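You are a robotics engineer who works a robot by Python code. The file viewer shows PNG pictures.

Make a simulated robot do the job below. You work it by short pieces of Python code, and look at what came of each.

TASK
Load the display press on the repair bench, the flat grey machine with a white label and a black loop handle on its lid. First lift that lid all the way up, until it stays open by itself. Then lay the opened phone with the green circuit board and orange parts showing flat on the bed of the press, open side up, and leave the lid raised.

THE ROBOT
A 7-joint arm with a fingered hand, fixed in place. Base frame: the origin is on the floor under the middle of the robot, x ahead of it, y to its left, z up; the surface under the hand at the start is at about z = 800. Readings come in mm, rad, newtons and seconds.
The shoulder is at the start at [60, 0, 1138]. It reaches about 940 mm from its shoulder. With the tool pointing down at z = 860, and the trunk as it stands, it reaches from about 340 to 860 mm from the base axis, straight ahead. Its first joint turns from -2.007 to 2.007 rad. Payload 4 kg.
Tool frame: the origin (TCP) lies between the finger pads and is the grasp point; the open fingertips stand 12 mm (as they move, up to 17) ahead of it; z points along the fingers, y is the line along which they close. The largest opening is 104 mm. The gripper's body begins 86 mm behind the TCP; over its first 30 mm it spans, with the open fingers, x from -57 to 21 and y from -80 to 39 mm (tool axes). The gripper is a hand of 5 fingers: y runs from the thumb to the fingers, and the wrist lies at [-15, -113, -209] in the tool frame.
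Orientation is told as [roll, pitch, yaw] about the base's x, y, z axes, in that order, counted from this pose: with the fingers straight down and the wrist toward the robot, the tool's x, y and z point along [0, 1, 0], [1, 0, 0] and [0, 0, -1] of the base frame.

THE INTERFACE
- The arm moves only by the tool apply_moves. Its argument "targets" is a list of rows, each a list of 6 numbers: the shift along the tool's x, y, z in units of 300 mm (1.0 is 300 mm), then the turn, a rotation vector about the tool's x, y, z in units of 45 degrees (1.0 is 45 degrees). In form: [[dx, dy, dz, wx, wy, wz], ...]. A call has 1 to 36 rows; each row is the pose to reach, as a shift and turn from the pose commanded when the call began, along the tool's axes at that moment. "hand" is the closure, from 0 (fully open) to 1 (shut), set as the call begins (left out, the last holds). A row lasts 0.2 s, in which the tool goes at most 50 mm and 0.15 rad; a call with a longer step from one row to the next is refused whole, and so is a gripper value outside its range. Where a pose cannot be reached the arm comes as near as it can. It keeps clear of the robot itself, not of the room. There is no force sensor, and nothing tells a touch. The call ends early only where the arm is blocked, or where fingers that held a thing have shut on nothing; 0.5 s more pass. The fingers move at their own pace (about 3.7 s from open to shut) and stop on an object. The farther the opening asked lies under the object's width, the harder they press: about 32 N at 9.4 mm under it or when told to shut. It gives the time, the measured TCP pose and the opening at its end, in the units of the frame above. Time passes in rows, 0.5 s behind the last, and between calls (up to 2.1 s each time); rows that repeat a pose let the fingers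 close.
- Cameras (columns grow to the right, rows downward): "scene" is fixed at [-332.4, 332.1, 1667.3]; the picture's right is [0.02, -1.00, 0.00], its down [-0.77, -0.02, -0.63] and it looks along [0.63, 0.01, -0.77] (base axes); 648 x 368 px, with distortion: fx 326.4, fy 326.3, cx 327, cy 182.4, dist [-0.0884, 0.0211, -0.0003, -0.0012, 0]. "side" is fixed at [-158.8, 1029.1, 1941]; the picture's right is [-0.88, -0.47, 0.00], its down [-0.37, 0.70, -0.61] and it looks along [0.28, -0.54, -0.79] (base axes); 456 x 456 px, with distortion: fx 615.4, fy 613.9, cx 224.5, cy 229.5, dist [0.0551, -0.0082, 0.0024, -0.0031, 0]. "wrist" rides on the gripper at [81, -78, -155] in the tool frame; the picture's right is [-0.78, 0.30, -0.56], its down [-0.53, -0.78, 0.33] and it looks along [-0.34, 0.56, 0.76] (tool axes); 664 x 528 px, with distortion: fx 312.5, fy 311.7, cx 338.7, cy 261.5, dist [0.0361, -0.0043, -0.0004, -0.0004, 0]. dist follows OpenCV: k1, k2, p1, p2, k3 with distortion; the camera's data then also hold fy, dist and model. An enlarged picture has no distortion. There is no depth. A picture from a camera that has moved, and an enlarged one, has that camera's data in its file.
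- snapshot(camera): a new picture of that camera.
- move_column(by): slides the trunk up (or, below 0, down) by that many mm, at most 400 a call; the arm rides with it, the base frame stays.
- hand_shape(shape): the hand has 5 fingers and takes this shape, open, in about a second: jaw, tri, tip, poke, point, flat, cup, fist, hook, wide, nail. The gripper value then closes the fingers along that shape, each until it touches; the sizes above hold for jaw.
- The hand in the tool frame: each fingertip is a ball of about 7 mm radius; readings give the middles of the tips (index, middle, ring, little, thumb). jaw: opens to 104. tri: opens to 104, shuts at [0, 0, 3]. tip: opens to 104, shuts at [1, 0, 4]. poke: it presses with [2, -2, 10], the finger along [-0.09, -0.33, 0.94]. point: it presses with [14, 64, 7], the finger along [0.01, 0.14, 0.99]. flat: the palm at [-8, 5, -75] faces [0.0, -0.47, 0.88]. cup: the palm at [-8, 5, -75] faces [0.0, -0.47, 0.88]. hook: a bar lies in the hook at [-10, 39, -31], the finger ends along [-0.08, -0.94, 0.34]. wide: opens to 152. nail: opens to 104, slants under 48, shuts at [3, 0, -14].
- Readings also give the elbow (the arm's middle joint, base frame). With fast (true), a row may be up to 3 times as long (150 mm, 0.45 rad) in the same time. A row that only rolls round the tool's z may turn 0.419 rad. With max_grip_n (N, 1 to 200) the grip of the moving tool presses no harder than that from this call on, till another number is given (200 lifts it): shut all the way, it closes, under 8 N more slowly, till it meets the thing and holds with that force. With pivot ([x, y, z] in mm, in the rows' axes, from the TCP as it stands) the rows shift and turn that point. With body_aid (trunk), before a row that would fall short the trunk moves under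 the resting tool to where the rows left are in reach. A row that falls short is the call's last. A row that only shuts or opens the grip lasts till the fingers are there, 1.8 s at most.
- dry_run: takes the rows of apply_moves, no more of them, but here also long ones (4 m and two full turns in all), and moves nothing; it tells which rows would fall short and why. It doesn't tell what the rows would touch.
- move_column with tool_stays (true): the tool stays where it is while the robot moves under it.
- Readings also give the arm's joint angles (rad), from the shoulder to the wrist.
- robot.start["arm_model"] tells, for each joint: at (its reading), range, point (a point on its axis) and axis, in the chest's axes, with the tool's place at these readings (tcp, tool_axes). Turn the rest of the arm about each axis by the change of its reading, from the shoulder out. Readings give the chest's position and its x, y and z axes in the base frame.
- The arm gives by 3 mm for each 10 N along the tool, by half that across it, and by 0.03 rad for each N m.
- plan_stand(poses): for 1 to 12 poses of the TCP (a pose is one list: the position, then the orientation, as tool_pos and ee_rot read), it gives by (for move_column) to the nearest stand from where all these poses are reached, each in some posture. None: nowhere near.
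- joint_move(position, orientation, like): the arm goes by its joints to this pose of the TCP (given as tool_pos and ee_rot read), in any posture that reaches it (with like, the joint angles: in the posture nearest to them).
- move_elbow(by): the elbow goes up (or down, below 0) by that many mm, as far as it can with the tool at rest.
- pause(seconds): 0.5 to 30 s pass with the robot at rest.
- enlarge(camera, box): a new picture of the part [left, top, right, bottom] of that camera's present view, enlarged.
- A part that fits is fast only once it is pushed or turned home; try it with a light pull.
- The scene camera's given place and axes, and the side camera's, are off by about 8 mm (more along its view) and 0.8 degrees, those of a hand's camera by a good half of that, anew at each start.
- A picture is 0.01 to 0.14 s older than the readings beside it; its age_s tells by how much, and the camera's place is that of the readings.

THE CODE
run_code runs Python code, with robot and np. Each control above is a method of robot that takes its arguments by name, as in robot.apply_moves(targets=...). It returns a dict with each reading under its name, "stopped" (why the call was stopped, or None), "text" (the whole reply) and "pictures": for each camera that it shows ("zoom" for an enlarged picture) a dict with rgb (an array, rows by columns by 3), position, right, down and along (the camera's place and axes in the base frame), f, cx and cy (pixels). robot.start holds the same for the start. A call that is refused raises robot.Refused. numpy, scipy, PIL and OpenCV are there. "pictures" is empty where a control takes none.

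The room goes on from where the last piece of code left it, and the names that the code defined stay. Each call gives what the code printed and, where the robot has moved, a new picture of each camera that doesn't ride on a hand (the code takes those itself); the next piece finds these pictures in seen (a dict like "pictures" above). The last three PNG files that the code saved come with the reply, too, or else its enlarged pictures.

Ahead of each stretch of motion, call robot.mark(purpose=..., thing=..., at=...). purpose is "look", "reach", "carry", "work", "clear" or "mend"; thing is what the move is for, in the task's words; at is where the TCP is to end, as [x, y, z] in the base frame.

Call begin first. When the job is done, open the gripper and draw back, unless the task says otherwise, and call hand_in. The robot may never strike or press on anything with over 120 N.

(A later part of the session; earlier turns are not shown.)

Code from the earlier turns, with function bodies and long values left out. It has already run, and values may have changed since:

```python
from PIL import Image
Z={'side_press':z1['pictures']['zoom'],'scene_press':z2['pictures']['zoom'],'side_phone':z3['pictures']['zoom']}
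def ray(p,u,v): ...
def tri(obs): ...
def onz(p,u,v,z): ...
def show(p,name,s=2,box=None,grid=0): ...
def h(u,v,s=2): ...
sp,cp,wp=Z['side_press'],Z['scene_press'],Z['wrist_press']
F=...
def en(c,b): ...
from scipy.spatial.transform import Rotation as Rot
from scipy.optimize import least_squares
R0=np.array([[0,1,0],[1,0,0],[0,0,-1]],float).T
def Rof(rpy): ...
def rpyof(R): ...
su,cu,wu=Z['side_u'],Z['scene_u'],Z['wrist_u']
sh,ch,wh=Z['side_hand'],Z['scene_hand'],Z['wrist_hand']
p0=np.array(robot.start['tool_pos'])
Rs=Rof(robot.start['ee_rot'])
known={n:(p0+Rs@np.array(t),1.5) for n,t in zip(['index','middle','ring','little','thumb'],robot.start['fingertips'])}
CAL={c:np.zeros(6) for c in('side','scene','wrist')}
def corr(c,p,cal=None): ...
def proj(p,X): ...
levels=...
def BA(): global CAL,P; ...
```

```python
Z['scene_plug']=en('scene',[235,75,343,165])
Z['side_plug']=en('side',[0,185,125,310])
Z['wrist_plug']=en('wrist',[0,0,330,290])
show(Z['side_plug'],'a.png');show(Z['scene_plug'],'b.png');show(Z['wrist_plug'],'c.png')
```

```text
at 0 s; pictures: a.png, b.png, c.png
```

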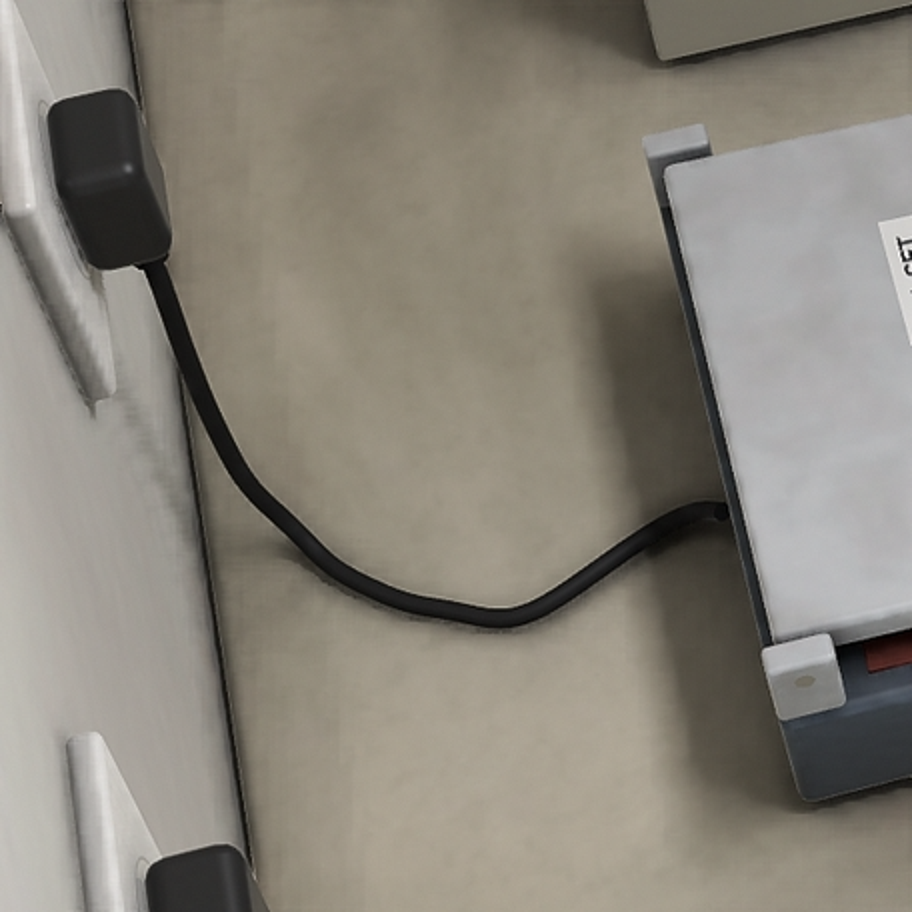

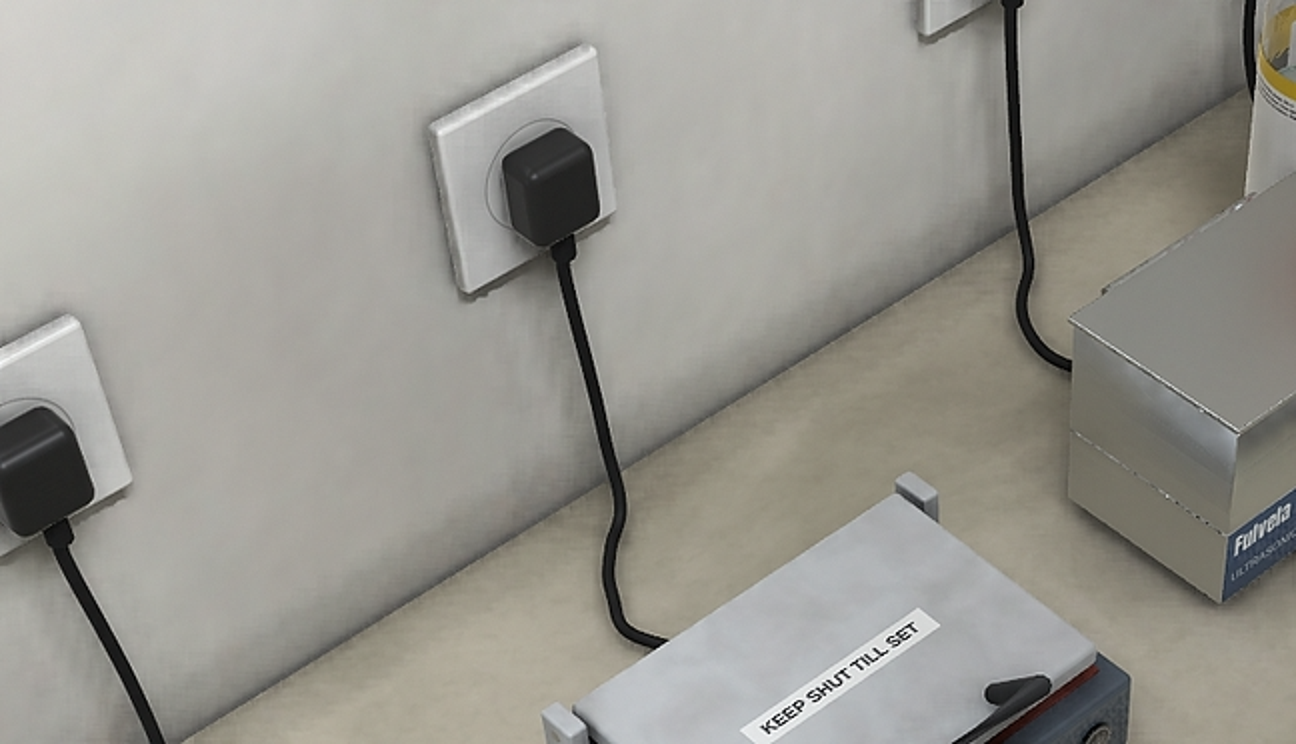

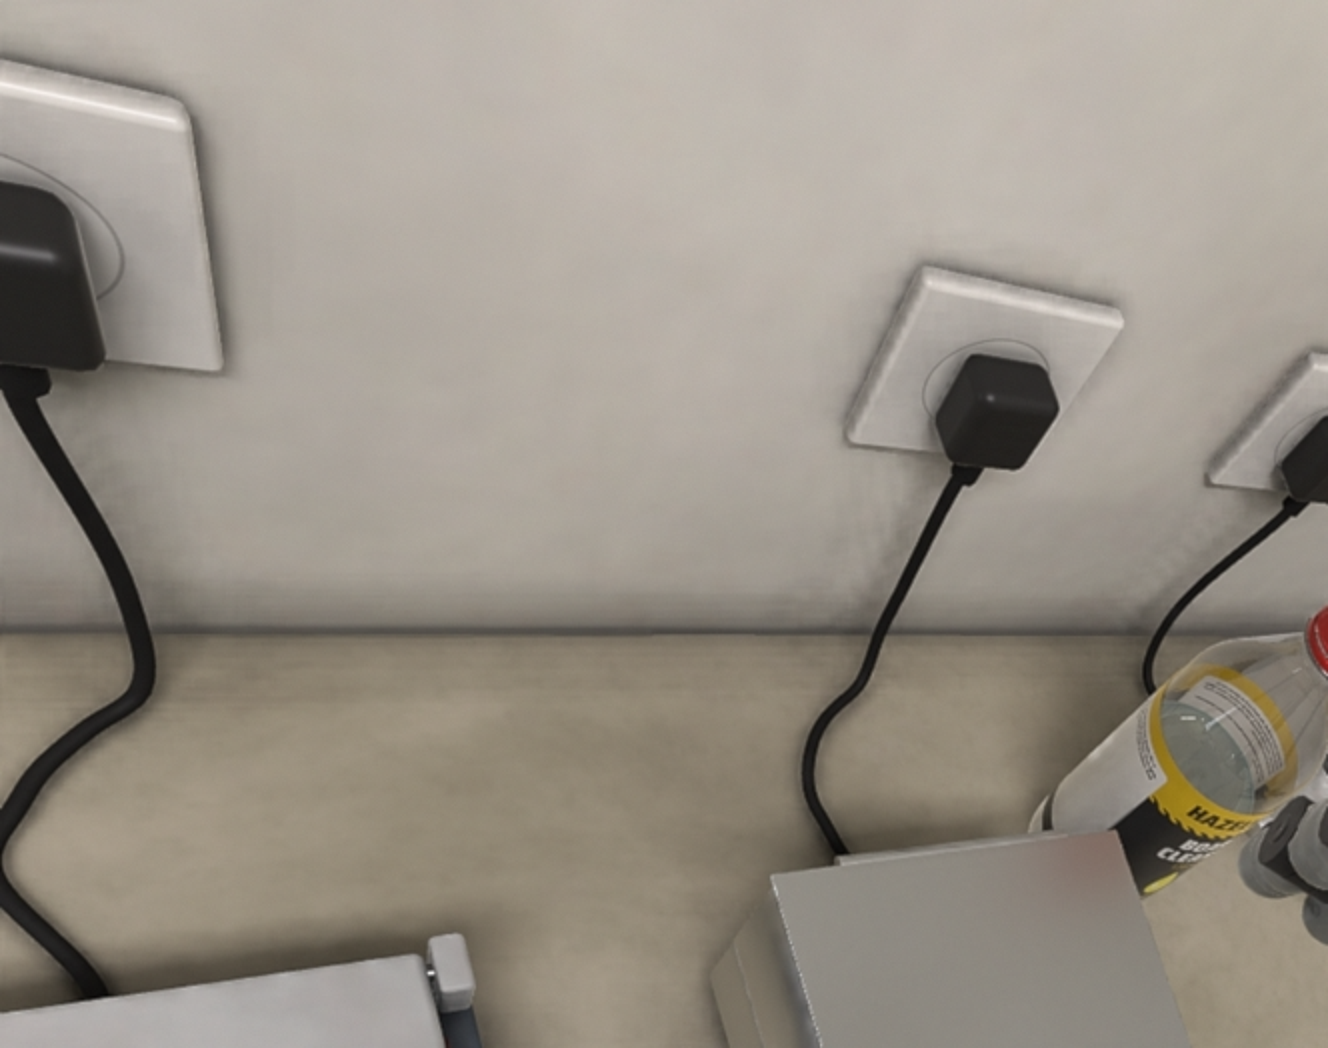

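```python
spl,cpl,wpl=Z['side_plug'],Z['scene_plug'],Z['wrist_plug']
F.update({
'so_TR':[('scene',cpl,*h(594,48)),('wrist',wpl,*h(187,122))],
'so_BR':[('scene',cpl,*h(617,212)),('wrist',wpl,*h(222,371))],
'so_TL':[('scene',cpl,*h(438,133)),('side',spl,*h(24,212))],
'so_BL':[('scene',cpl,*h(468,294)),('side',spl,*h(116,395))],
'plug_TL':[('scene',cpl,*h(532,178)),('side',spl,*h(130,170))],
'plug_c':[('scene',cpl,*h(565,262)),('wrist',wpl,*h(24,398))],
})
BA()
er=np.array([1,1,0])/2**.5; el=np.array([-1,1,0])/2**.5; ez=np.array([0,0,1.])
B=np.array([er,el,ez])
for n in P:
    if not n.startswith(('b1','b2','sc')): print(n,B@P[n])
for u,v in((200,630),(1000,634)): print('wall',B@onz(corr('wrist',wpl),*h(u,v),805))
def W(r,l,z): return B.T@np.array([r,l,z],float)
from PIL import ImageDraw
def overlay(c,p,lines,name,s=2,pts=()):
    q=corr(c,p);im=Image.fromarray(p['rgb']);im=im.resize((im.width*s,im.height*s),Image.BICUBIC);d=ImageDraw.Draw(im)
    for L in lines:
        uv=(proj(q,np.array(L))+.5)*s-.5
        d.line([tuple(x) for x in uv],fill=(255,0,255),width=1)
    for X,r in pts:
        uv=(proj(q,X)[0]+.5)*s-.5;rr=r*q['f']/((X-q['position'])@q['along'])*s
        d.ellipse([uv[0]-rr,uv[1]-rr,uv[0]+rr,uv[1]+rr],outline=(0,255,0))
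    im.save(name)
Ls=[[W(630.3,-103,870.5),W(630.3,103,870.5)],[W(521,-40,877),W(496,-40,901),W(496,40,901),W(521,40,877)],[W(511,-91,878),W(511,91,878),W(637,91,878),W(637,-91,878),W(511,-91,878)]]
overlay('side',sp,Ls,'a.png');overlay('scene',cp,Ls,'b.png');overlay('wrist',wp,Ls,'c.png')
```

```text
rms 0.4537250881629382 max 1.788430070421511
side [-2.2 -4.7  8.6] [0.06, 0.09, 0.13]
scene [  0.2   0.8 -12.5] [-0.85, -0.41, 0.15]
wrist [1.  1.6 0.4] [0.01, 0.34, -0.14]
lab_BR [577.5 -50.  878.1]
lab_FR [563.9 -49.7 878. ]
lab_BL [577.4  49.3 878.2]
lab_FL [563.8  49.9 878. ]
h_R [496.  -40.2 900.4]
h_L [495.8  40.1 901.3]
hf_R [521.3 -39.9 877.1]
hf_L [521.1  39.2 876.5]
lid_FL [512.   89.7 876.1]
lid_FR [512.  -90.2 876. ]
lid_BR [636.3 -91.4 876.2]
pin_L [630.2 102.4 870.9]
bed_FL [513.7  93.6 855.6]
bed_BL [612.1  93.8 856.6]
base_FL_top [502.6 102.4 856.6]
base_FL_bot [502.9 103.5 813.9]
base_FR_top [ 502.8 -103.2  853.8]
ph_TL [408.2 298.3 811.4]
ph_TR [352.7 285.5 811.3]
ph_BL [381.4 429.8 811.4]
ph_BR [324.4 417.8 811.4]
ph_m1 [395.4 364.1 811.3]
ph_m2 [338.1 352.5 811.3]
u_BL [ 633.1 -193.9  916.4]
u_FL [ 530.9 -193.6  916.5]
u_FR [ 530.5 -343.1  916.8]
u_BR [ 632.6 -344.8  916.4]
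index [ 537.8 -200.3 1152.9]
middle [ 526.2 -212.4 1152.1]
ring [ 514.9 -225.5 1155.1]
little [ 502.3 -234.1 1174.4]
thumb [ 450.4 -121.  1153.6]
so_TR [ 792.2  -71.3 1035.2]
so_BR [792.  -71.3 953.2]
so_TL [ 793.     9.2 1033.2]
so_BL [790.3  11.  954.8]
plug_TL [ 768.9  -16.4 1011.4]
plug_c [773.3 -29.8 958.2]
wall [798.1 -54.8 805. ]
wall [ 796.9 -396.3  805. ]
at 0 s; pictures: a.png, b.png, c.png
```

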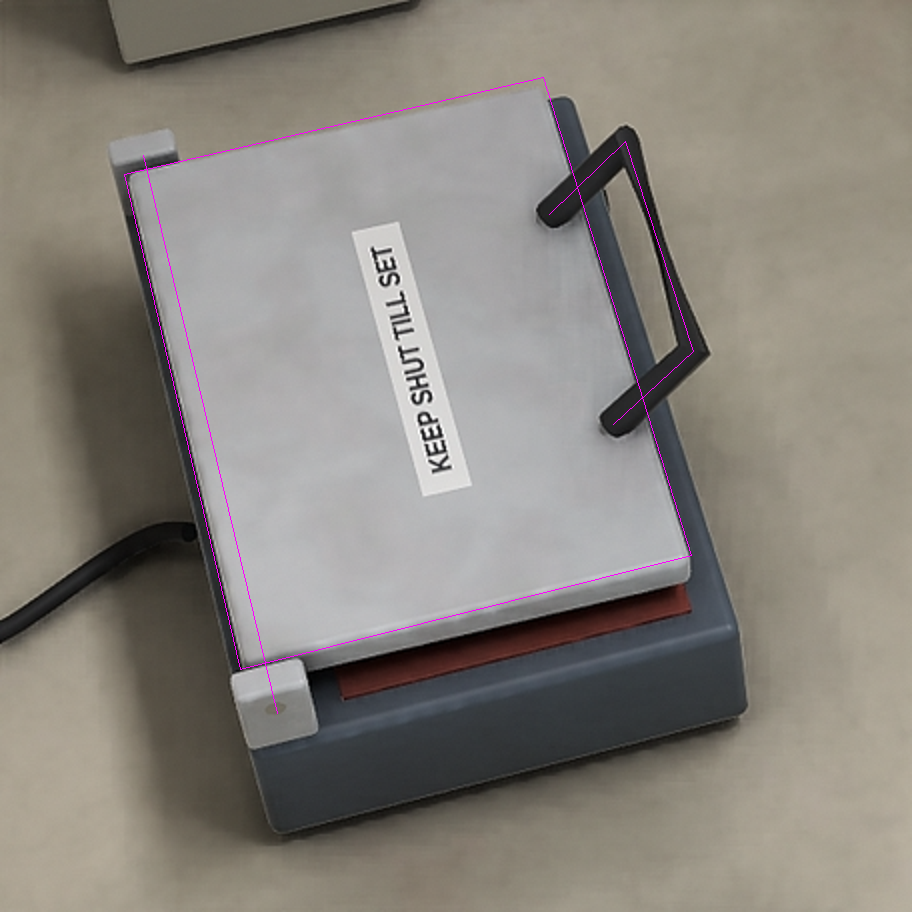

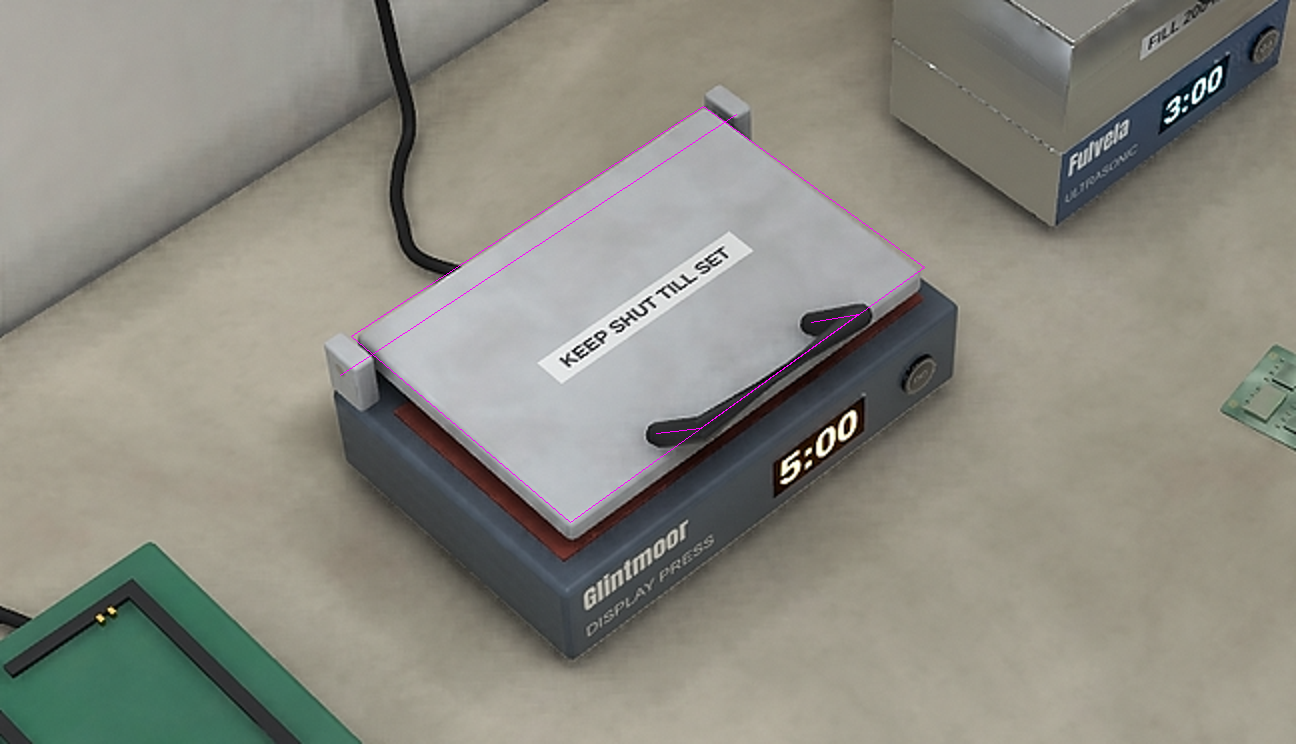

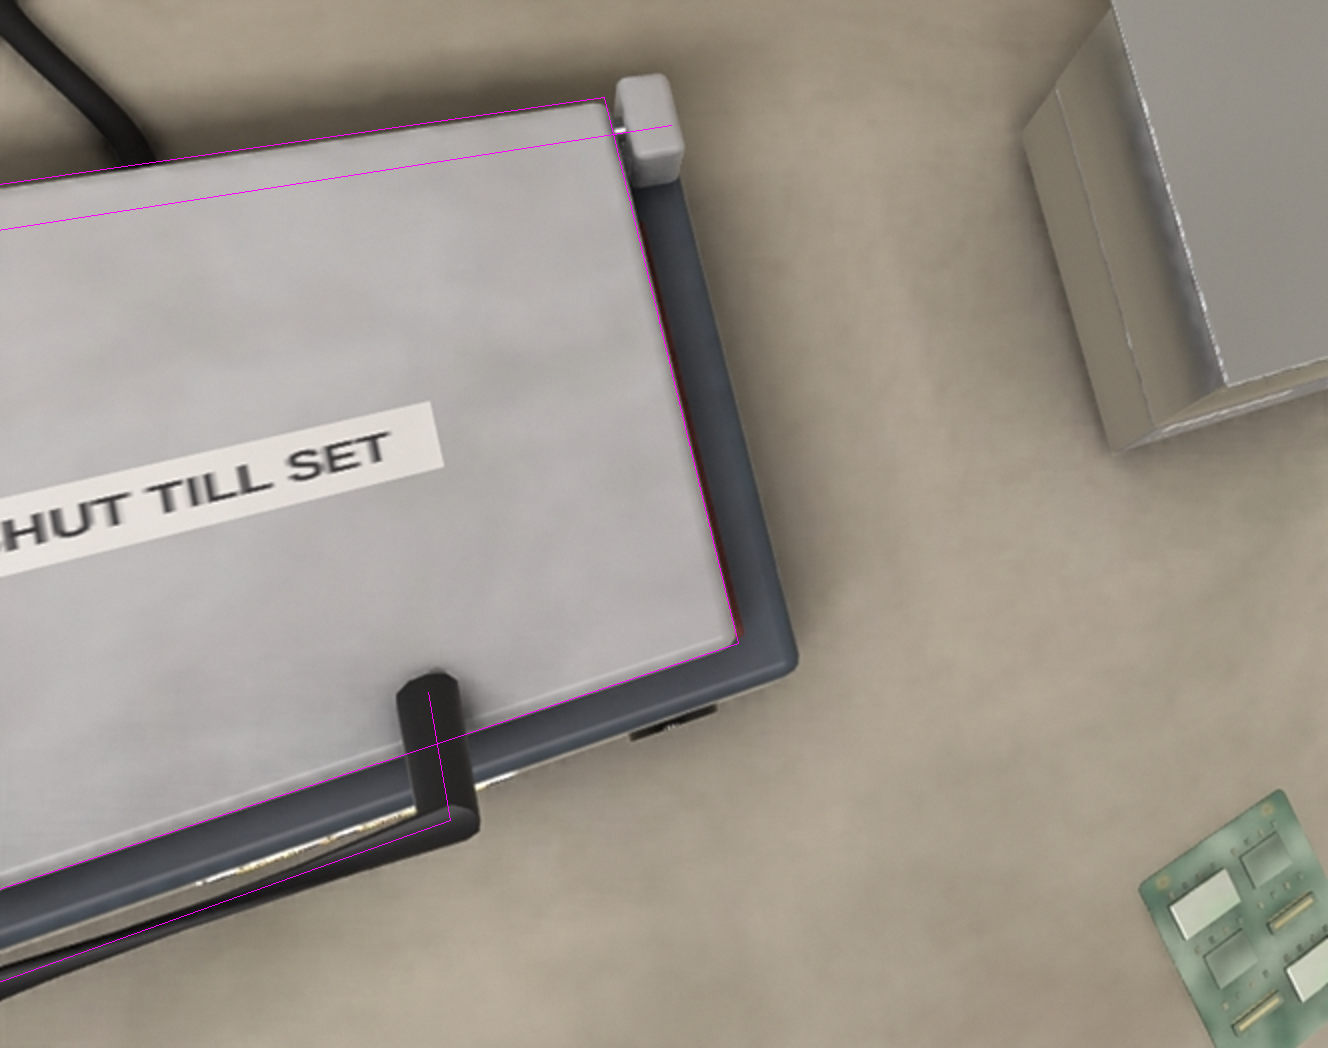

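```python
from scipy.spatial.transform import Slerp
from scipy.interpolate import CubicSpline
CMD=[np.array(robot.start['tool_pos'],float),Rof([0,0.001,0])]
def Rt(yaw,phi,roll=0):  # phi: fingers tilted outward from straight down
    return Rot.from_euler('xyz',[roll,-phi,yaw],degrees=True).as_matrix()@R0
def rows(poses,base=None):
    p,R=base or CMD
    return [list(map(float,np.r_[R.T@(q-p)/300,Rot.from_matrix(R.T@S).as_rotvec()/(np.pi/4)])) for q,S in poses]
def steps(poses):
    a=[CMD]+list(poses)
    return max(np.linalg.norm(a[i+1][0]-a[i][0]) for i in range(len(poses))),max(Rot.from_matrix(a[i][1].T@a[i+1][1]).magnitude() for i in range(len(poses)))
def go(poses,**k):
    global CMD,last
    last=robot.apply_moves(targets=rows(poses),**k)
    CMD=[poses[-1][0].copy(),poses[-1][1].copy()]
    print(last['text']);print('stopped',last['stopped'])
    print('pos err',np.array(last['tool_pos'])-CMD[0],'rot err deg',np.degrees(Rot.from_matrix(Rof(last['ee_rot'])@CMD[1].T).as_rotvec()).round(2).tolist())
    return last
def bez(ctrl,t):
    c=[np.array(x,float) for x in ctrl]
    while len(c)>1: c=[(1-t)*a+t*b for a,b in zip(c[:-1],c[1:])]
    return c[0]
def ease(t): return .5*t+.5*(3*t*t-2*t**3)
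def path(ctrl,Ra,Rb,n,r0=0,r1=1):
    sl=Slerp([0,1],Rot.from_matrix([Ra,Rb]));out=[]
    for i in range(1,n+1):
        t=ease(i/n);out.append((bez(ctrl,t),sl(float(np.clip((t-r0)/(r1-r0),0,1))).as_matrix()))
    return out
HING=np.array([630.3,870.8]);BAR=np.array([496.,900.8]);LG=8.
def barpos(th):
    d=BAR-HING;c,s=np.cos(np.radians(th)),np.sin(np.radians(th))
    return HING+np.array([c*d[0]+s*d[1],-s*d[0]+c*d[1]])
PH0=45.
def lidpose(th):
    r,z=barpos(th);return (W(r,LG,z),Rt(45,PH0-th*48/105))
pg,Rg=lidpose(0);pre=pg-55*Rg[:,2]
app=path([CMD[0],CMD[0]+[-50,40,-50],pre-70*Rg[:,2],pre],CMD[1],Rg,12)
print(steps(app))
print(robot.dry_run(targets=rows(app+[lidpose(t) for t in range(0,116,5)]))['text'])
phc=np.mean([P[k] for k in('ph_TL','ph_TR','ph_BL','ph_BR')],0);d=P['ph_TL']+P['ph_TR']-P['ph_BL']-P['ph_BR']
phyaw=np.degrees(np.arctan2(d[1],d[0]))+90;print(phc,phyaw)
print(robot.dry_run(targets=rows([app[-1],lidpose(0),lidpose(50),lidpose(105),(W(600,20,1080),Rt(45,0)),(phc+[0,0,100],Rt(phyaw,0)),(phc+[0,0,5],Rt(phyaw,0)),(phc+[0,0,130],Rt(phyaw,0)),(W(560,0,930),Rt(45,0)),(W(560,0,868),Rt(45,0))]))['text'])
```

```text
(np.float64(35.478036996986106), 0.11360861027764259)
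would fall short: row 9, 10, 11, 12, 13, 14, 15, 16, 17, 18, 19 (row 9: the arm would meet the robot's body; short by 3.0 mm and 0.017 rad; another posture of the arm reaches the last pose; with body_aid the robot looks for a place from which the rows are in reach)
fingertips at the last pose, as now bent (base frame): [[535.0, 554.0, 969.0], [548.0, 542.0, 968.0], [560.0, 531.0, 972.0], [571.0, 521.0, 991.0], [458.0, 468.0, 985.0]]
[  6.2 512.3 811.4] 56.8152862211085
would fall short: row 1, 2, 3, 6, 7, 8, 9 (row 1: the arm would meet the robot's body; short by 50.0 mm and 0.209 rad; another posture of the arm reaches the last pose; with body_aid the robot looks for a place from which the rows are in reach)
fingertips at the last pose, as now bent (base frame): [[433.0, 440.0, 865.0], [445.0, 428.0, 864.0], [457.0, 416.0, 868.0], [467.0, 404.0, 887.0], [354.0, 353.0, 866.0]]
at 0 s; pictures: scene, side
```

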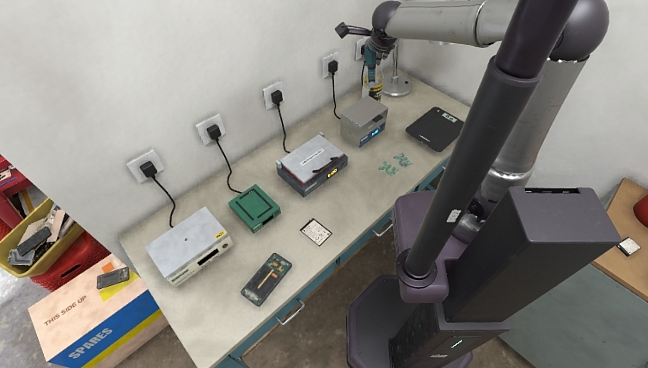

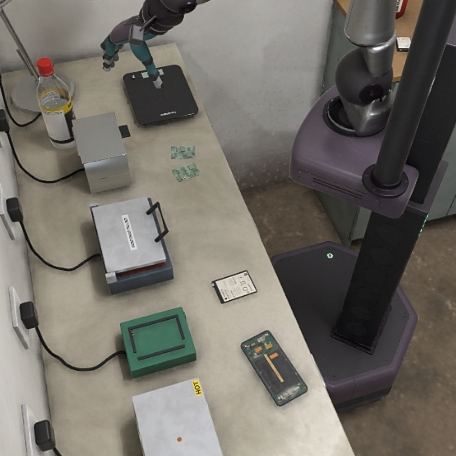

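```python
def dry(poses): return robot.dry_run(targets=rows(poses))['text'].split('\nfingertips')[0]
for PH0 in (35,30,25,20,10):
    pg,Rg=lidpose(0);pre=pg-45*Rg[:,2]
    app=path([CMD[0],CMD[0]+[-50,40,-50],pre+[0,0,70],pre],CMD[1],Rg,10)
    print(PH0,dry(app+[lidpose(0)]))
def pl(poses): return robot.plan_stand(poses=[list(map(float,np.r_[p,rpyof(R)])) for p,R in poses])['text']
for PH0 in (45,35):
    print(PH0,pl([lidpose(0),lidpose(50),lidpose(105)]))
for ph in (0,-10):
    a=path([CMD[0],phc+[0,0,250],phc+[0,0,5]],CMD[1],Rt(phyaw,ph),16)
    print('phone',ph,dry(a),pl([a[-1]]))
```

```text
35 would fall short: row 9, 10, 11 (row 9: joint 5 at its end (1 is at the shoulder); short by 5.0 mm and 0.017 rad; another posture of the arm reaches the last pose; with body_aid the robot looks for a place from which the rows are in reach)
30 would fall short: row 10, 11 (row 10: joint 5 at its end (1 is at the shoulder); short by 11.0 mm and 0.052 rad; another posture of the arm reaches the last pose; with body_aid the robot looks for a place from which the rows are in reach)
25 would fall short: row 11 (row 11: joint 5 at its end (1 is at the shoulder); short by 30.0 mm and 0.0 rad; another posture of the arm reaches the last pose; with body_aid the robot looks for a place from which the rows are in reach)
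20 every row is in reach
10 every row is in reach
45 by: 100.0
35 by: 0.0
phone 0 every row is in reach by: 0.0
phone -10 every row is in reach by: 0.0
at 0 s; pictures: scene, side
```

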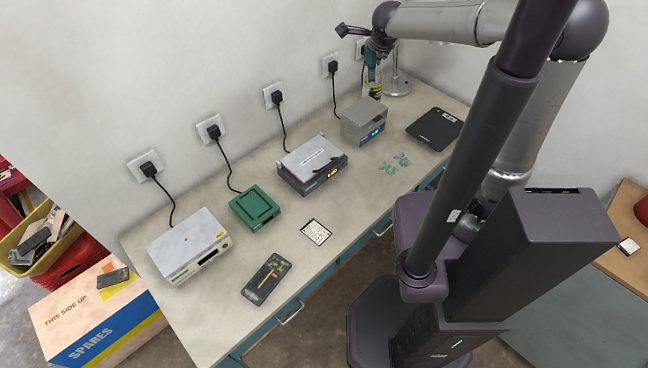

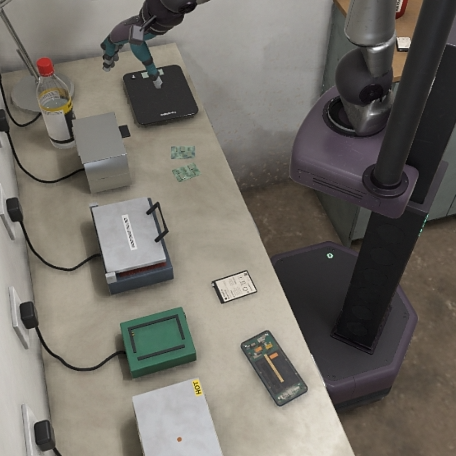

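```python
AM=robot.start['arm_model'];chest=np.array(robot.start['chest position']);CA=np.array(robot.start['chest axes']).T
rng_=np.array(AM['range'])
def fk(q):
    R=np.eye(3);t=np.zeros(3);pts=[];ax=[]
    for i in range(7):
        p=np.array(AM['point'][i]);a=np.array(AM['axis'][i]);a=a/np.linalg.norm(a)
        pts.append(chest+CA@(R@p+t));ax.append(CA@R@a)
        Q=Rot.from_rotvec(a*(q[i]-AM['at'][i])).as_matrix()
        t=t+R@(p-Q@p);R=R@Q
    return chest+CA@(R@np.array(AM['tcp'])+t),CA@R@np.array(AM['tool_axes']).T,np.array(pts),np.array(ax)
def ik(q,p,R,n=30):
    q=np.array(q,float)
    for _ in range(n):
        x,S,pts,ax=fk(q)
        e=np.r_[(p-x)/300,Rot.from_matrix(R@S.T).as_rotvec()]
        if np.linalg.norm(e)<1e-3:break
        J=np.vstack([np.cross(ax,x-pts).T/300,ax.T])
        dq=J.T@np.linalg.solve(J@J.T+1e-3*np.eye(6),e)
        q=np.clip(q+dq*min(1,.1/abs(dq).max()),rng_[:,0],rng_[:,1])
    return q
def sim(poses,q=None,pr=True):
    q=np.array(q if q is not None else AM['at']);Q=[]
    for p,R in poses:
        q=ik(q,p,R);Q.append(q)
        if pr: print(np.round(q,2).tolist(),'wrist',B@fk(q)[2][5],'elbow',B@fk(q)[2][3])
    return Q
PH0=30
pg,Rg=lidpose(0);pre=pg-45*Rg[:,2]
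app=path([CMD[0],CMD[0]+[-50,40,-50],pre+[0,0,70],pre],CMD[1],Rg,10)
sim(app+[lidpose(t) for t in range(0,106,15)]);
```

```text
[-0.67, 0.08, 0.0, 1.89, -0.6, 0.68, 1.0] wrist [ 390.1  -83.2 1351. ] elbow [  69.4  -46.  1486.4]
[-0.69, 0.06, 0.02, 1.98, -0.7, 0.58, 1.1] wrist [ 374.7  -68.  1329.6] elbow [  62.8  -44.7 1486.8]
[-0.74, 0.05, 0.03, 2.08, -0.9, 0.47, 1.29] wrist [ 356.8  -49.7 1300.9] elbow [  60.3  -43.7 1486.9]
[-0.8, 0.07, 0.03, 2.19, -1.29, 0.38, 1.67] wrist [ 338.   -30.6 1266.1] elbow [  66.4  -42.6 1486.6]
[-0.84, 0.12, 0.05, 2.28, -1.86, 0.38, 2.24] wrist [ 319.8  -13.4 1227. ] elbow [  84.6  -40.4 1484.9]
[-0.83, 0.21, 0.12, 2.35, -2.32, 0.51, 2.67] wrist [ 303.6   -0.9 1186.5] elbow [ 116.2  -39.7 1479.6]
[-0.81, 0.33, 0.18, 2.4, -2.58, 0.7, 2.88] wrist [ 290.4    5.3 1147.3] elbow [ 157.7  -40.3 1468. ]
[-0.79, 0.47, 0.2, 2.43, -2.75, 0.88, 2.97] wrist [ 280.7    5.1 1112.5] elbow [ 200.4  -41.3 1450. ]
[-0.76, 0.59, 0.21, 2.44, -2.86, 1.04, 2.99] wrist [ 274.3   -0.1 1084.2] elbow [ 236.5  -47.  1429. ]
[-0.7, 0.68, 0.24, 2.44, -2.86, 1.15, 2.97] wrist [ 269.5   -6.8 1064.2] elbow [ 261.9  -60.9 1410. ]
[-0.76, 0.83, 0.17, 2.34, -2.86, 1.2, 3.0] wrist [ 291.1   -6.7 1025.4] elbow [ 302.2  -50.5 1372.5]
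[-0.59, 0.65, 0.35, 2.3, -2.86, 0.86, 2.85] wrist [ 321.6   -6.9 1082.3] elbow [ 250.5  -83.9 1416.3]
[-0.6, 0.51, 0.33, 2.19, -2.76, 0.51, 2.74] wrist [ 361.4   -7.  1132.9] elbow [ 212.   -73.6 1442.4]
[-0.78, 0.46, 0.12, 2.03, -2.5, 0.19, 2.54] wrist [ 410.3   -7.  1174.7] elbow [ 198.5  -43.9 1451. ]
[-1.2, 0.54, -0.41, 1.82, -2.37, -0.18, 2.55] wrist [ 466.2   -7.  1206.1] elbow [ 206.8   28.4 1438.4]
[-1.27, 0.68, -0.59, 1.58, -2.45, -0.47, 2.71] wrist [ 527.    -7.  1225.4] elbow [ 237.1   60.  1409.9]
[-1.22, 0.83, -0.63, 1.31, -2.49, -0.72, 2.82] wrist [ 589.4   -7.  1232.3] elbow [ 277.5   67.2 1372.8]
[-1.13, 1.01, -0.64, 0.99, -2.51, -0.96, 2.91] wrist [ 650.7   -7.  1226.8] elbow [ 321.    58.4 1324.5]
at 0 s; pictures: none, as the robot has not moved
```

```python
PH1=0.
def lidpose(th):
    r,z=barpos(th);return (W(r,LG,z),Rt(45,PH0+(PH1-PH0)*th/105))
def mkapp(n=11,yc=(0,45,52,45)):
    pg,Rg=lidpose(0);pre=pg-45*Rg[:,2];out=[]
    for i in range(1,n+1):
        t=ease(i/n)
        out.append((bez([CMD[0],CMD[0]+[-70,110,-10],pre-80*Rg[:,2]*[.5,.5,1],pre],t),Rt(float(bez(yc,t)),float(bez([0,0,PH0*.6,PH0],t)))))
    return out
for PH0 in (35,28):
    app=mkapp()
    print(PH0,steps(app),dry(app+[lidpose(t) for t in range(0,116,5)]))
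sim(app+[lidpose(t) for t in range(0,106,7)]);
```

```text
35 (np.float64(36.59430860469607), 0.15964677896414856) would fall short: row 11, 12, 13 (row 11: the arm would meet the robot's body; short by 12.0 mm and 0.052 rad; another posture of the arm reaches the last pose; with body_aid the robot looks for a place from which the rows are in reach)
28 (np.float64(35.59356844530795), 0.15845239506288641) every row is in reach
[-0.65, 0.08, 0.02, 1.85, -0.51, 0.7, 0.85] wrist [ 396.7  -84.6 1361.8] elbow [  71.7  -46.8 1486.2]
[-0.65, 0.07, 0.05, 1.89, -0.46, 0.61, 0.72] wrist [ 389.6  -73.3 1352.9] elbow [  67.1  -46.1 1486.5]
[-0.66, 0.06, 0.07, 1.96, -0.41, 0.5, 0.59] wrist [ 379.3  -61.5 1336.2] elbow [  63.7  -45.5 1486.7]
[-0.67, 0.06, 0.1, 2.04, -0.38, 0.35, 0.5] wrist [ 365.5  -50.6 1310.6] elbow [  63.   -45.3 1486.8]
[-0.7, 0.07, 0.09, 2.14, -0.49, 0.17, 0.55] wrist [ 348.4  -41.4 1277. ] elbow [  67.9  -45.  1486.5]
[-1.49, 0.15, -0.71, 2.24, -0.66, -0.08, 0.74] wrist [ 329.7  -33.8 1237.5] elbow [  81.9   -9.7 1483.6]
[-1.68, 0.3, -0.91, 2.33, -0.47, -0.35, 0.62] wrist [ 311.5  -27.3 1195.5] elbow [ 106.7   37.1 1472.1]
[-1.7, 0.47, -0.92, 2.4, -0.33, -0.59, 0.59] wrist [ 296.1  -21.6 1155.1] elbow [ 138.5   82.  1450.1]
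[-1.7, 0.63, -0.87, 2.43, -0.19, -0.79, 0.6] wrist [ 285.2  -16.  1119.5] elbow [ 168.9  120.2 1420.3]
[-1.69, 0.76, -0.82, 2.43, -0.07, -0.92, 0.61] wrist [ 278.8  -11.1 1091.4] elbow [ 191.3  147.1 1391.1]
[-1.69, 0.85, -0.78, 2.43, 0.03, -0.99, 0.62] wrist [ 276.5   -7.  1072. ] elbow [ 204.7  163.6 1369.1]
[-1.62, 1.01, -0.71, 2.33, 0.08, -1.05, 0.65] wrist [ 297.6   -7.  1032.2] elbow [ 240.6  177.3 1324.3]
[-1.63, 0.92, -0.75, 2.32, 0.0, -0.95, 0.65] wrist [ 306.6   -7.  1054.8] elbow [ 228.   165.6 1349. ]
[-1.63, 0.84, -0.78, 2.31, -0.07, -0.85, 0.65] wrist [ 317.8   -7.  1076.5] elbow [ 215.7  152.3 1371. ]
[-1.63, 0.77, -0.8, 2.28, -0.15, -0.74, 0.66] wrist [ 331.    -7.  1097.1] elbow [ 204.7  137.8 1389.7]
[-1.61, 0.7, -0.8, 2.24, -0.23, -0.64, 0.67] wrist [ 346.1   -7.  1116.4] elbow [ 196.2  122.9 1404.9]
[-1.58, 0.65, -0.79, 2.19, -0.31, -0.53, 0.7] wrist [ 363.    -7.  1134.3] elbow [ 190.8  107.7 1416.7]
[-1.53, 0.6, -0.75, 2.13, -0.4, -0.43, 0.74] wrist [ 381.4   -7.  1150.4] elbow [ 188.9   91.9 1425.5]
[-1.46, 0.57, -0.68, 2.06, -0.5, -0.33, 0.79] wrist [ 401.2   -7.  1164.7] elbow [ 190.6   74.9 1432.1]
[-1.36, 0.55, -0.58, 1.98, -0.61, -0.24, 0.86] wrist [ 422.2   -6.9 1177. ] elbow [ 195.7   55.3 1436.6]
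[-1.21, 0.53, -0.41, 1.91, -0.73, -0.13, 0.93] wrist [ 444.1   -7.  1187.2] elbow [ 204.1   30.3 1439.4]
[-1.02, 0.53, -0.18, 1.82, -0.84, -0.02, 0.96] wrist [ 466.5   -6.9 1195.3] elbow [ 215.5   -2.2 1439.2]
[-0.82, 0.56, 0.05, 1.74, -0.87, 0.1, 0.9] wrist [ 489.5   -7.  1201.1] elbow [ 229.3  -35.7 1433.6]
[-0.71, 0.61, 0.21, 1.65, -0.83, 0.21, 0.81] wrist [ 512.7   -7.  1204.6] elbow [ 244.3  -59.  1423.3]
[-0.64, 0.68, 0.31, 1.56, -0.8, 0.29, 0.73] wrist [ 535.8   -7.  1205.9] elbow [ 259.8  -74.3 1410.4]
[-0.61, 0.74, 0.37, 1.46, -0.77, 0.37, 0.66] wrist [ 558.5   -7.  1205. ] elbow [ 275.4  -84.6 1395.8]
[-0.59, 0.81, 0.42, 1.37, -0.75, 0.44, 0.6] wrist [ 580.6   -7.  1202. ] elbow [ 291.   -91.4 1379.6]
at 0 s; pictures: scene, side
```

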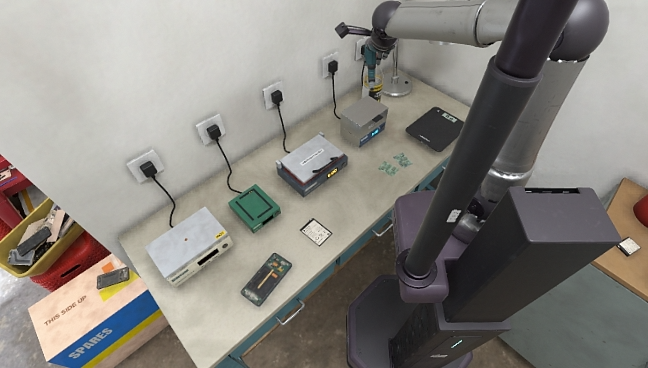

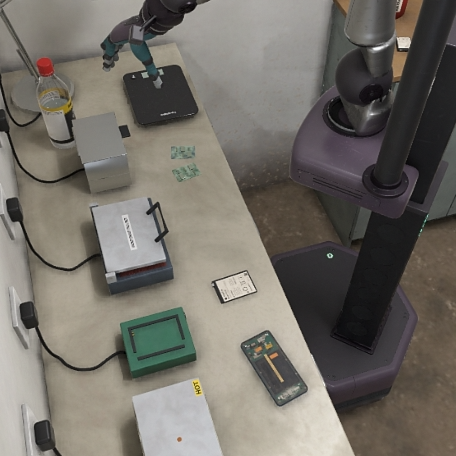

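```python
PH0=25
for yc in [(0,45,52,45),(0,55,60,45),(0,55,66,45),(0,60,70,45),(0,40,75,52,45)]:
    app=mkapp(14,yc);Q=np.array([AM['at']]+sim(app+[lidpose(t) for t in range(0,106,5)],pr=False))
    print(yc,np.round(steps(app),3).tolist(),abs(np.diff(Q,axis=0)).sum(0),abs(np.diff(Q,axis=0)).max().round(2),Q[15].round(2).tolist(),dry(app+[lidpose(t) for t in range(0,116,6)]))
```

```text
(0, 45, 52, 45) [27.736, 0.125] [2.  1.6 2.4 1.6 1.9 3.1 1.5] 0.67 [-1.57, 0.93, -0.67, 2.32, 0.03, -0.97, 0.6] every row is in reach
(0, 55, 60, 45) [27.736, 0.149] [1.5 1.7 2.  1.6 3.1 3.1 3.4] 0.42 [-0.25, 0.95, 0.69, 2.32, 0.2, -1.11, -0.61] every row is in reach
(0, 55, 66, 45) [27.736, 0.153] [1.6 1.8 1.8 1.6 3.5 2.8 3.5] 0.57 [-0.06, 1.12, 0.9, 2.32, 0.21, -1.16, -0.87] every row is in reach
(0, 60, 70, 45) [27.736, 0.166] [1.8 1.8 2.  1.6 4.2 2.5 4.2] 0.83 [0.09, 1.33, 1.06, 2.32, 0.2, -1.21, -1.14] every row is in reach
(0, 40, 75, 52, 45) [27.736, 0.167] [1.8 1.8 2.  1.6 4.1 2.6 4.2] 0.79 [0.05, 1.26, 1.02, 2.32, 0.2, -1.19, -1.06] every row is in reach
at 0 s; pictures: scene, side
```

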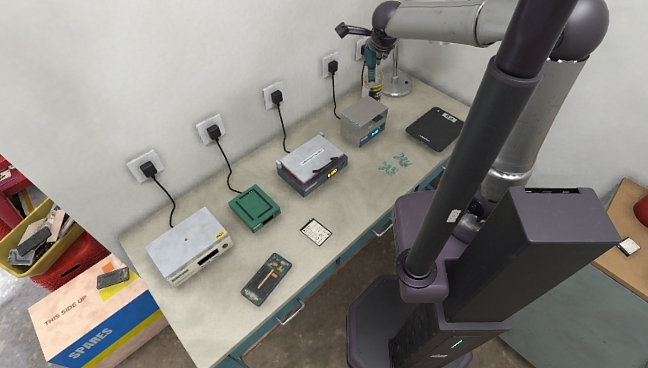

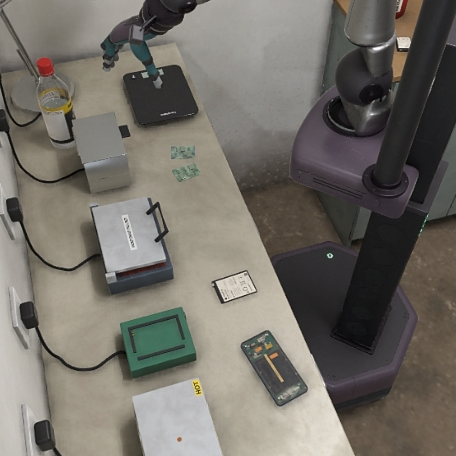

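```python
best=None
for k in np.linspace(0,1,9):
    yc=(0,45+10*k,52+8*k,45);a=mkapp(14,yc);Q=np.array([AM['at']]+sim(a,pr=False));c=abs(np.diff(Q,axis=0)).sum()
    if best is None or c<best[0]: best=(c,yc,a,Q[-1])
print(best[0],best[1],best[3].round(2).tolist());app=best[2]
t=dry(app+[lidpose(t) for t in range(0,116,6)]);print(t,steps(app))
assert t.startswith('every')
robot.mark(purpose='reach',thing='black loop handle of the press lid',at=lidpose(0)[0].tolist())
go(app,hand=0.64)
W1=robot.snapshot(camera='wrist')['pictures']['wrist']
def tips(r=None):
    r=r or last;return [np.array(r['tool_pos'])+Rof(r['ee_rot'])@np.array(t) for t in r['fingertips']]
overlay('wrist',W1,Ls,'a.png',pts=[(x,7) for x in tips()])
Z['side_1']=en('side',[95,160,215,280]);Z['scene_1']=en('scene',[265,120,385,200])
overlay('side',Z['side_1'],Ls,'b.png',pts=[(x,7) for x in tips()]);overlay('scene',Z['scene_1'],Ls,'c.png',pts=[(x,7) for x in tips()])
```

```text
5.258965180615618 (0, np.float64(50.0), np.float64(56.0), 45) [-0.84, 0.59, 0.1, 2.41, 0.18, -0.94, -0.09]
every row is in reach (np.float64(27.736204702902644), 0.13685915449929253)
time_s: 4.0
tool_pos: [331.5, 340.8, 941.7]
ee_rot: [-0.006, -0.433, 0.79]
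gripper_width: 38.3
shape: jaw
fingertips: [[5.8, 26.1, 3.8], [-10.8, 26.7, 4.7], [-27.0, 26.7, -0.1], [-42.1, 28.8, -12.0], [-0.5, -26.3, 3.4]]
joint angles: [-0.763, 0.586, 0.171, 2.416, 0.188, -0.951, -0.141]
elbow: [199.1, 134.5, 1430.9]
joints allow a turn about the tool's z of: [5.76, -3.84]
trunk travel left (down, up): [-718.0, 272.0]
chest position: [1.6, 1.8, 1137.1]
chest axes: [[1.0, 0.0, -0.0007], [0.0, 1.0, -0.0015], [0.0007, 0.0015, 1.0]]
stopped None
pos err [-0.1 -2.1  0.1] rot err deg [-0.36, -0.09, 0.12]
at 4 s; pictures: scene, side, a.png, b.png, c.png
```

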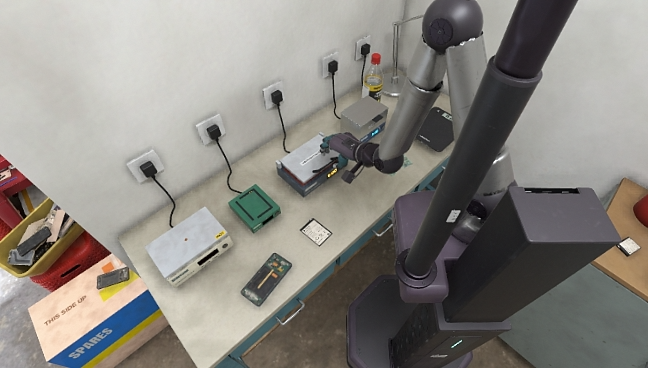

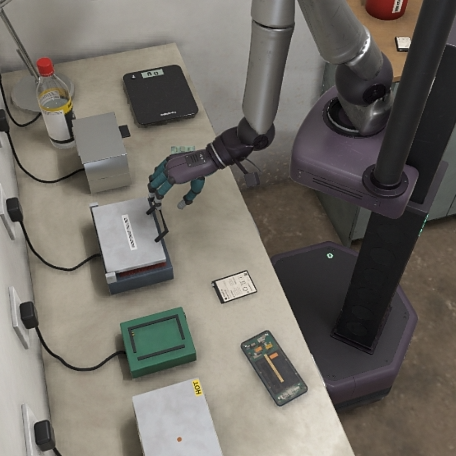

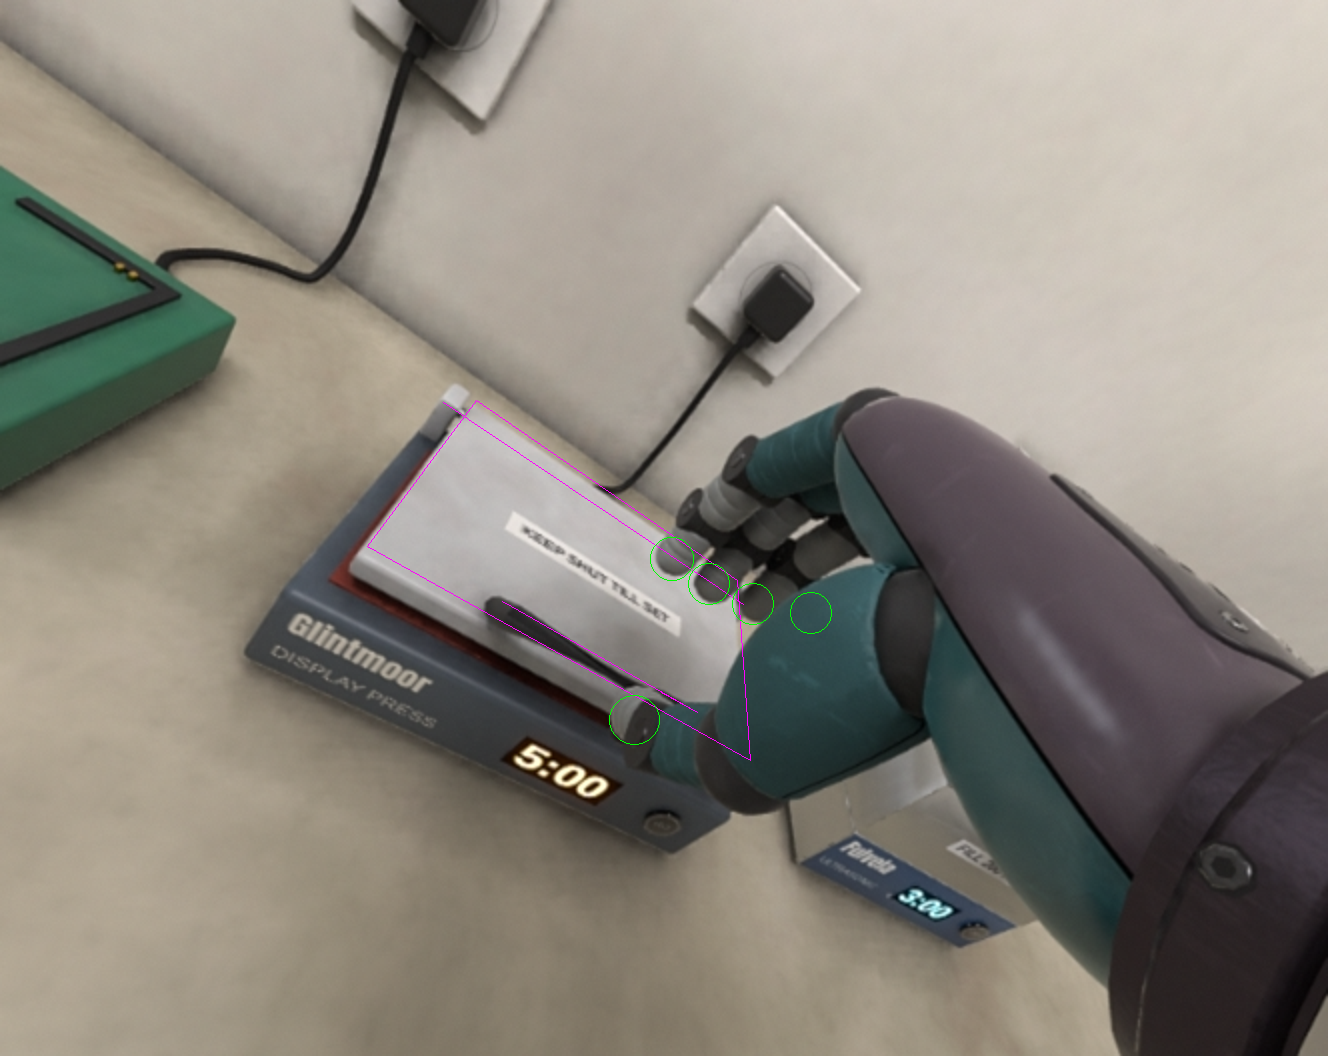

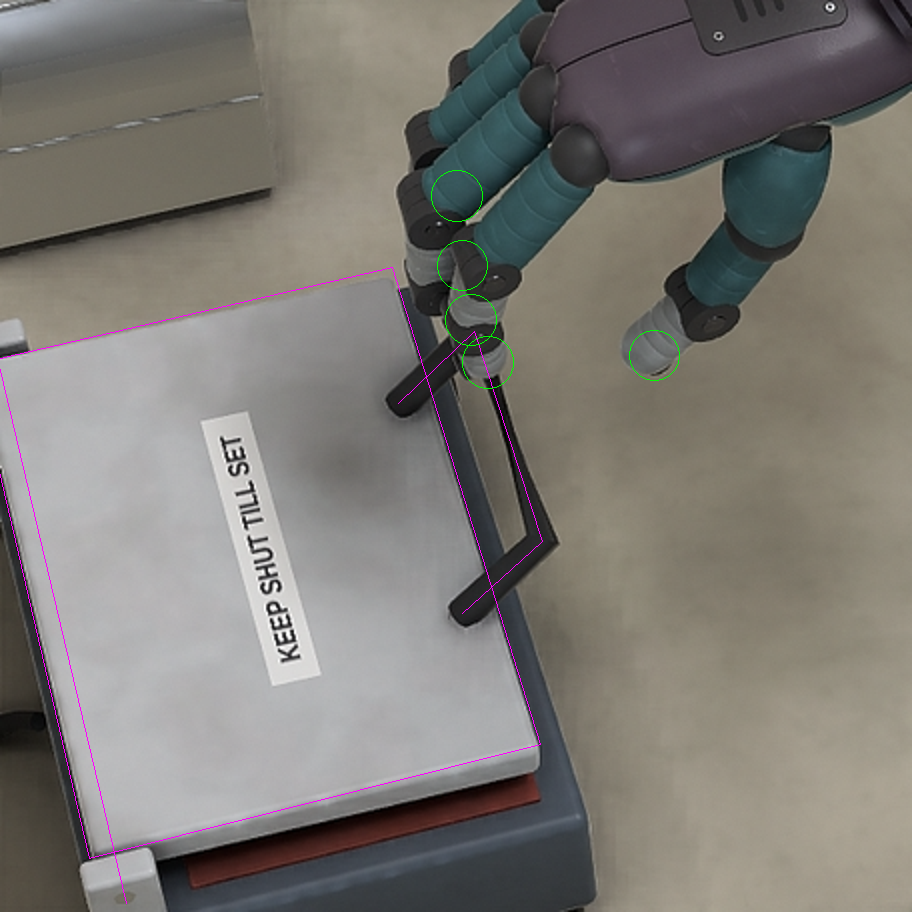

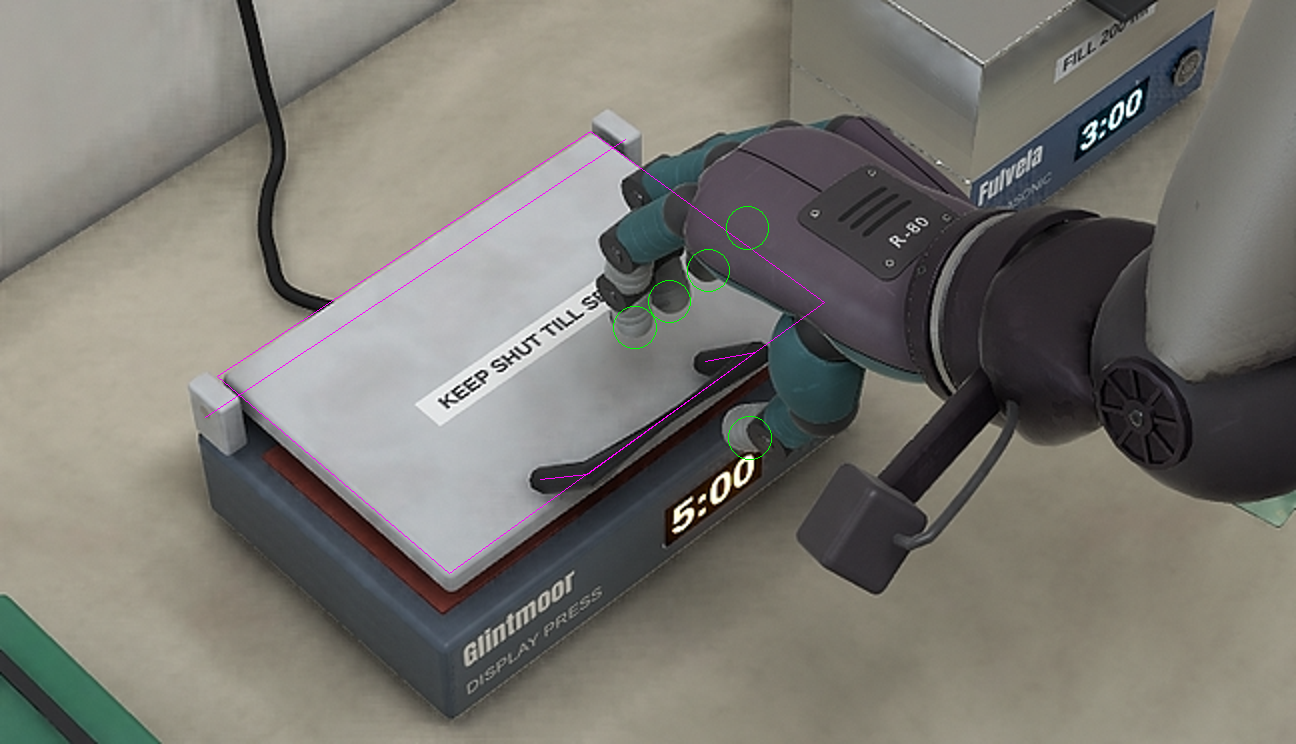

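```python
r_=robot.enlarge(camera='wrist',box=[110,170,400,440]);Z['wrist_1']=r_['pictures']['zoom'];print(r_['text'])
print({k:v for k,v in W1.items() if k!='rgb'});print({k:v for k,v in Z['wrist_1'].items() if k!='rgb'})
Z['wrist_1s']=en('wrist',[320,90,450,200])
overlay('wrist',Z['wrist_1'],Ls,'a.png',pts=[(x,7) for x in tips()]);show(Z['wrist_1s'],'b.png')
R1=dict(last)
```

```text
1.95 times; it has an f, cx and cy of its own
{'position': array([ 177. ,  302.3, 1050.7]), 'right': array([ 0.6, -0.5,  0.6]), 'down': array([-0. , -0.8, -0.6]), 'along': array([ 0.8,  0.3, -0.5]), 'f': 312.5, 'cx': 338.7, 'cy': 261.5, 'fy': 311.7, 'dist': array([ 0., -0., -0., -0.,  0.]), 'model': 'radial', 'age_s': 0.043}
{'position': array([ 177. ,  302.3, 1050.7]), 'right': array([ 0.6, -0.5,  0.6]), 'down': array([-0. , -0.8, -0.6]), 'along': array([ 0.8,  0.3, -0.5]), 'f': 610.0, 'cx': 491.3, 'cy': 178.0, 'age_s': 0.043}
at 4 s; pictures: a.png, b.png
```

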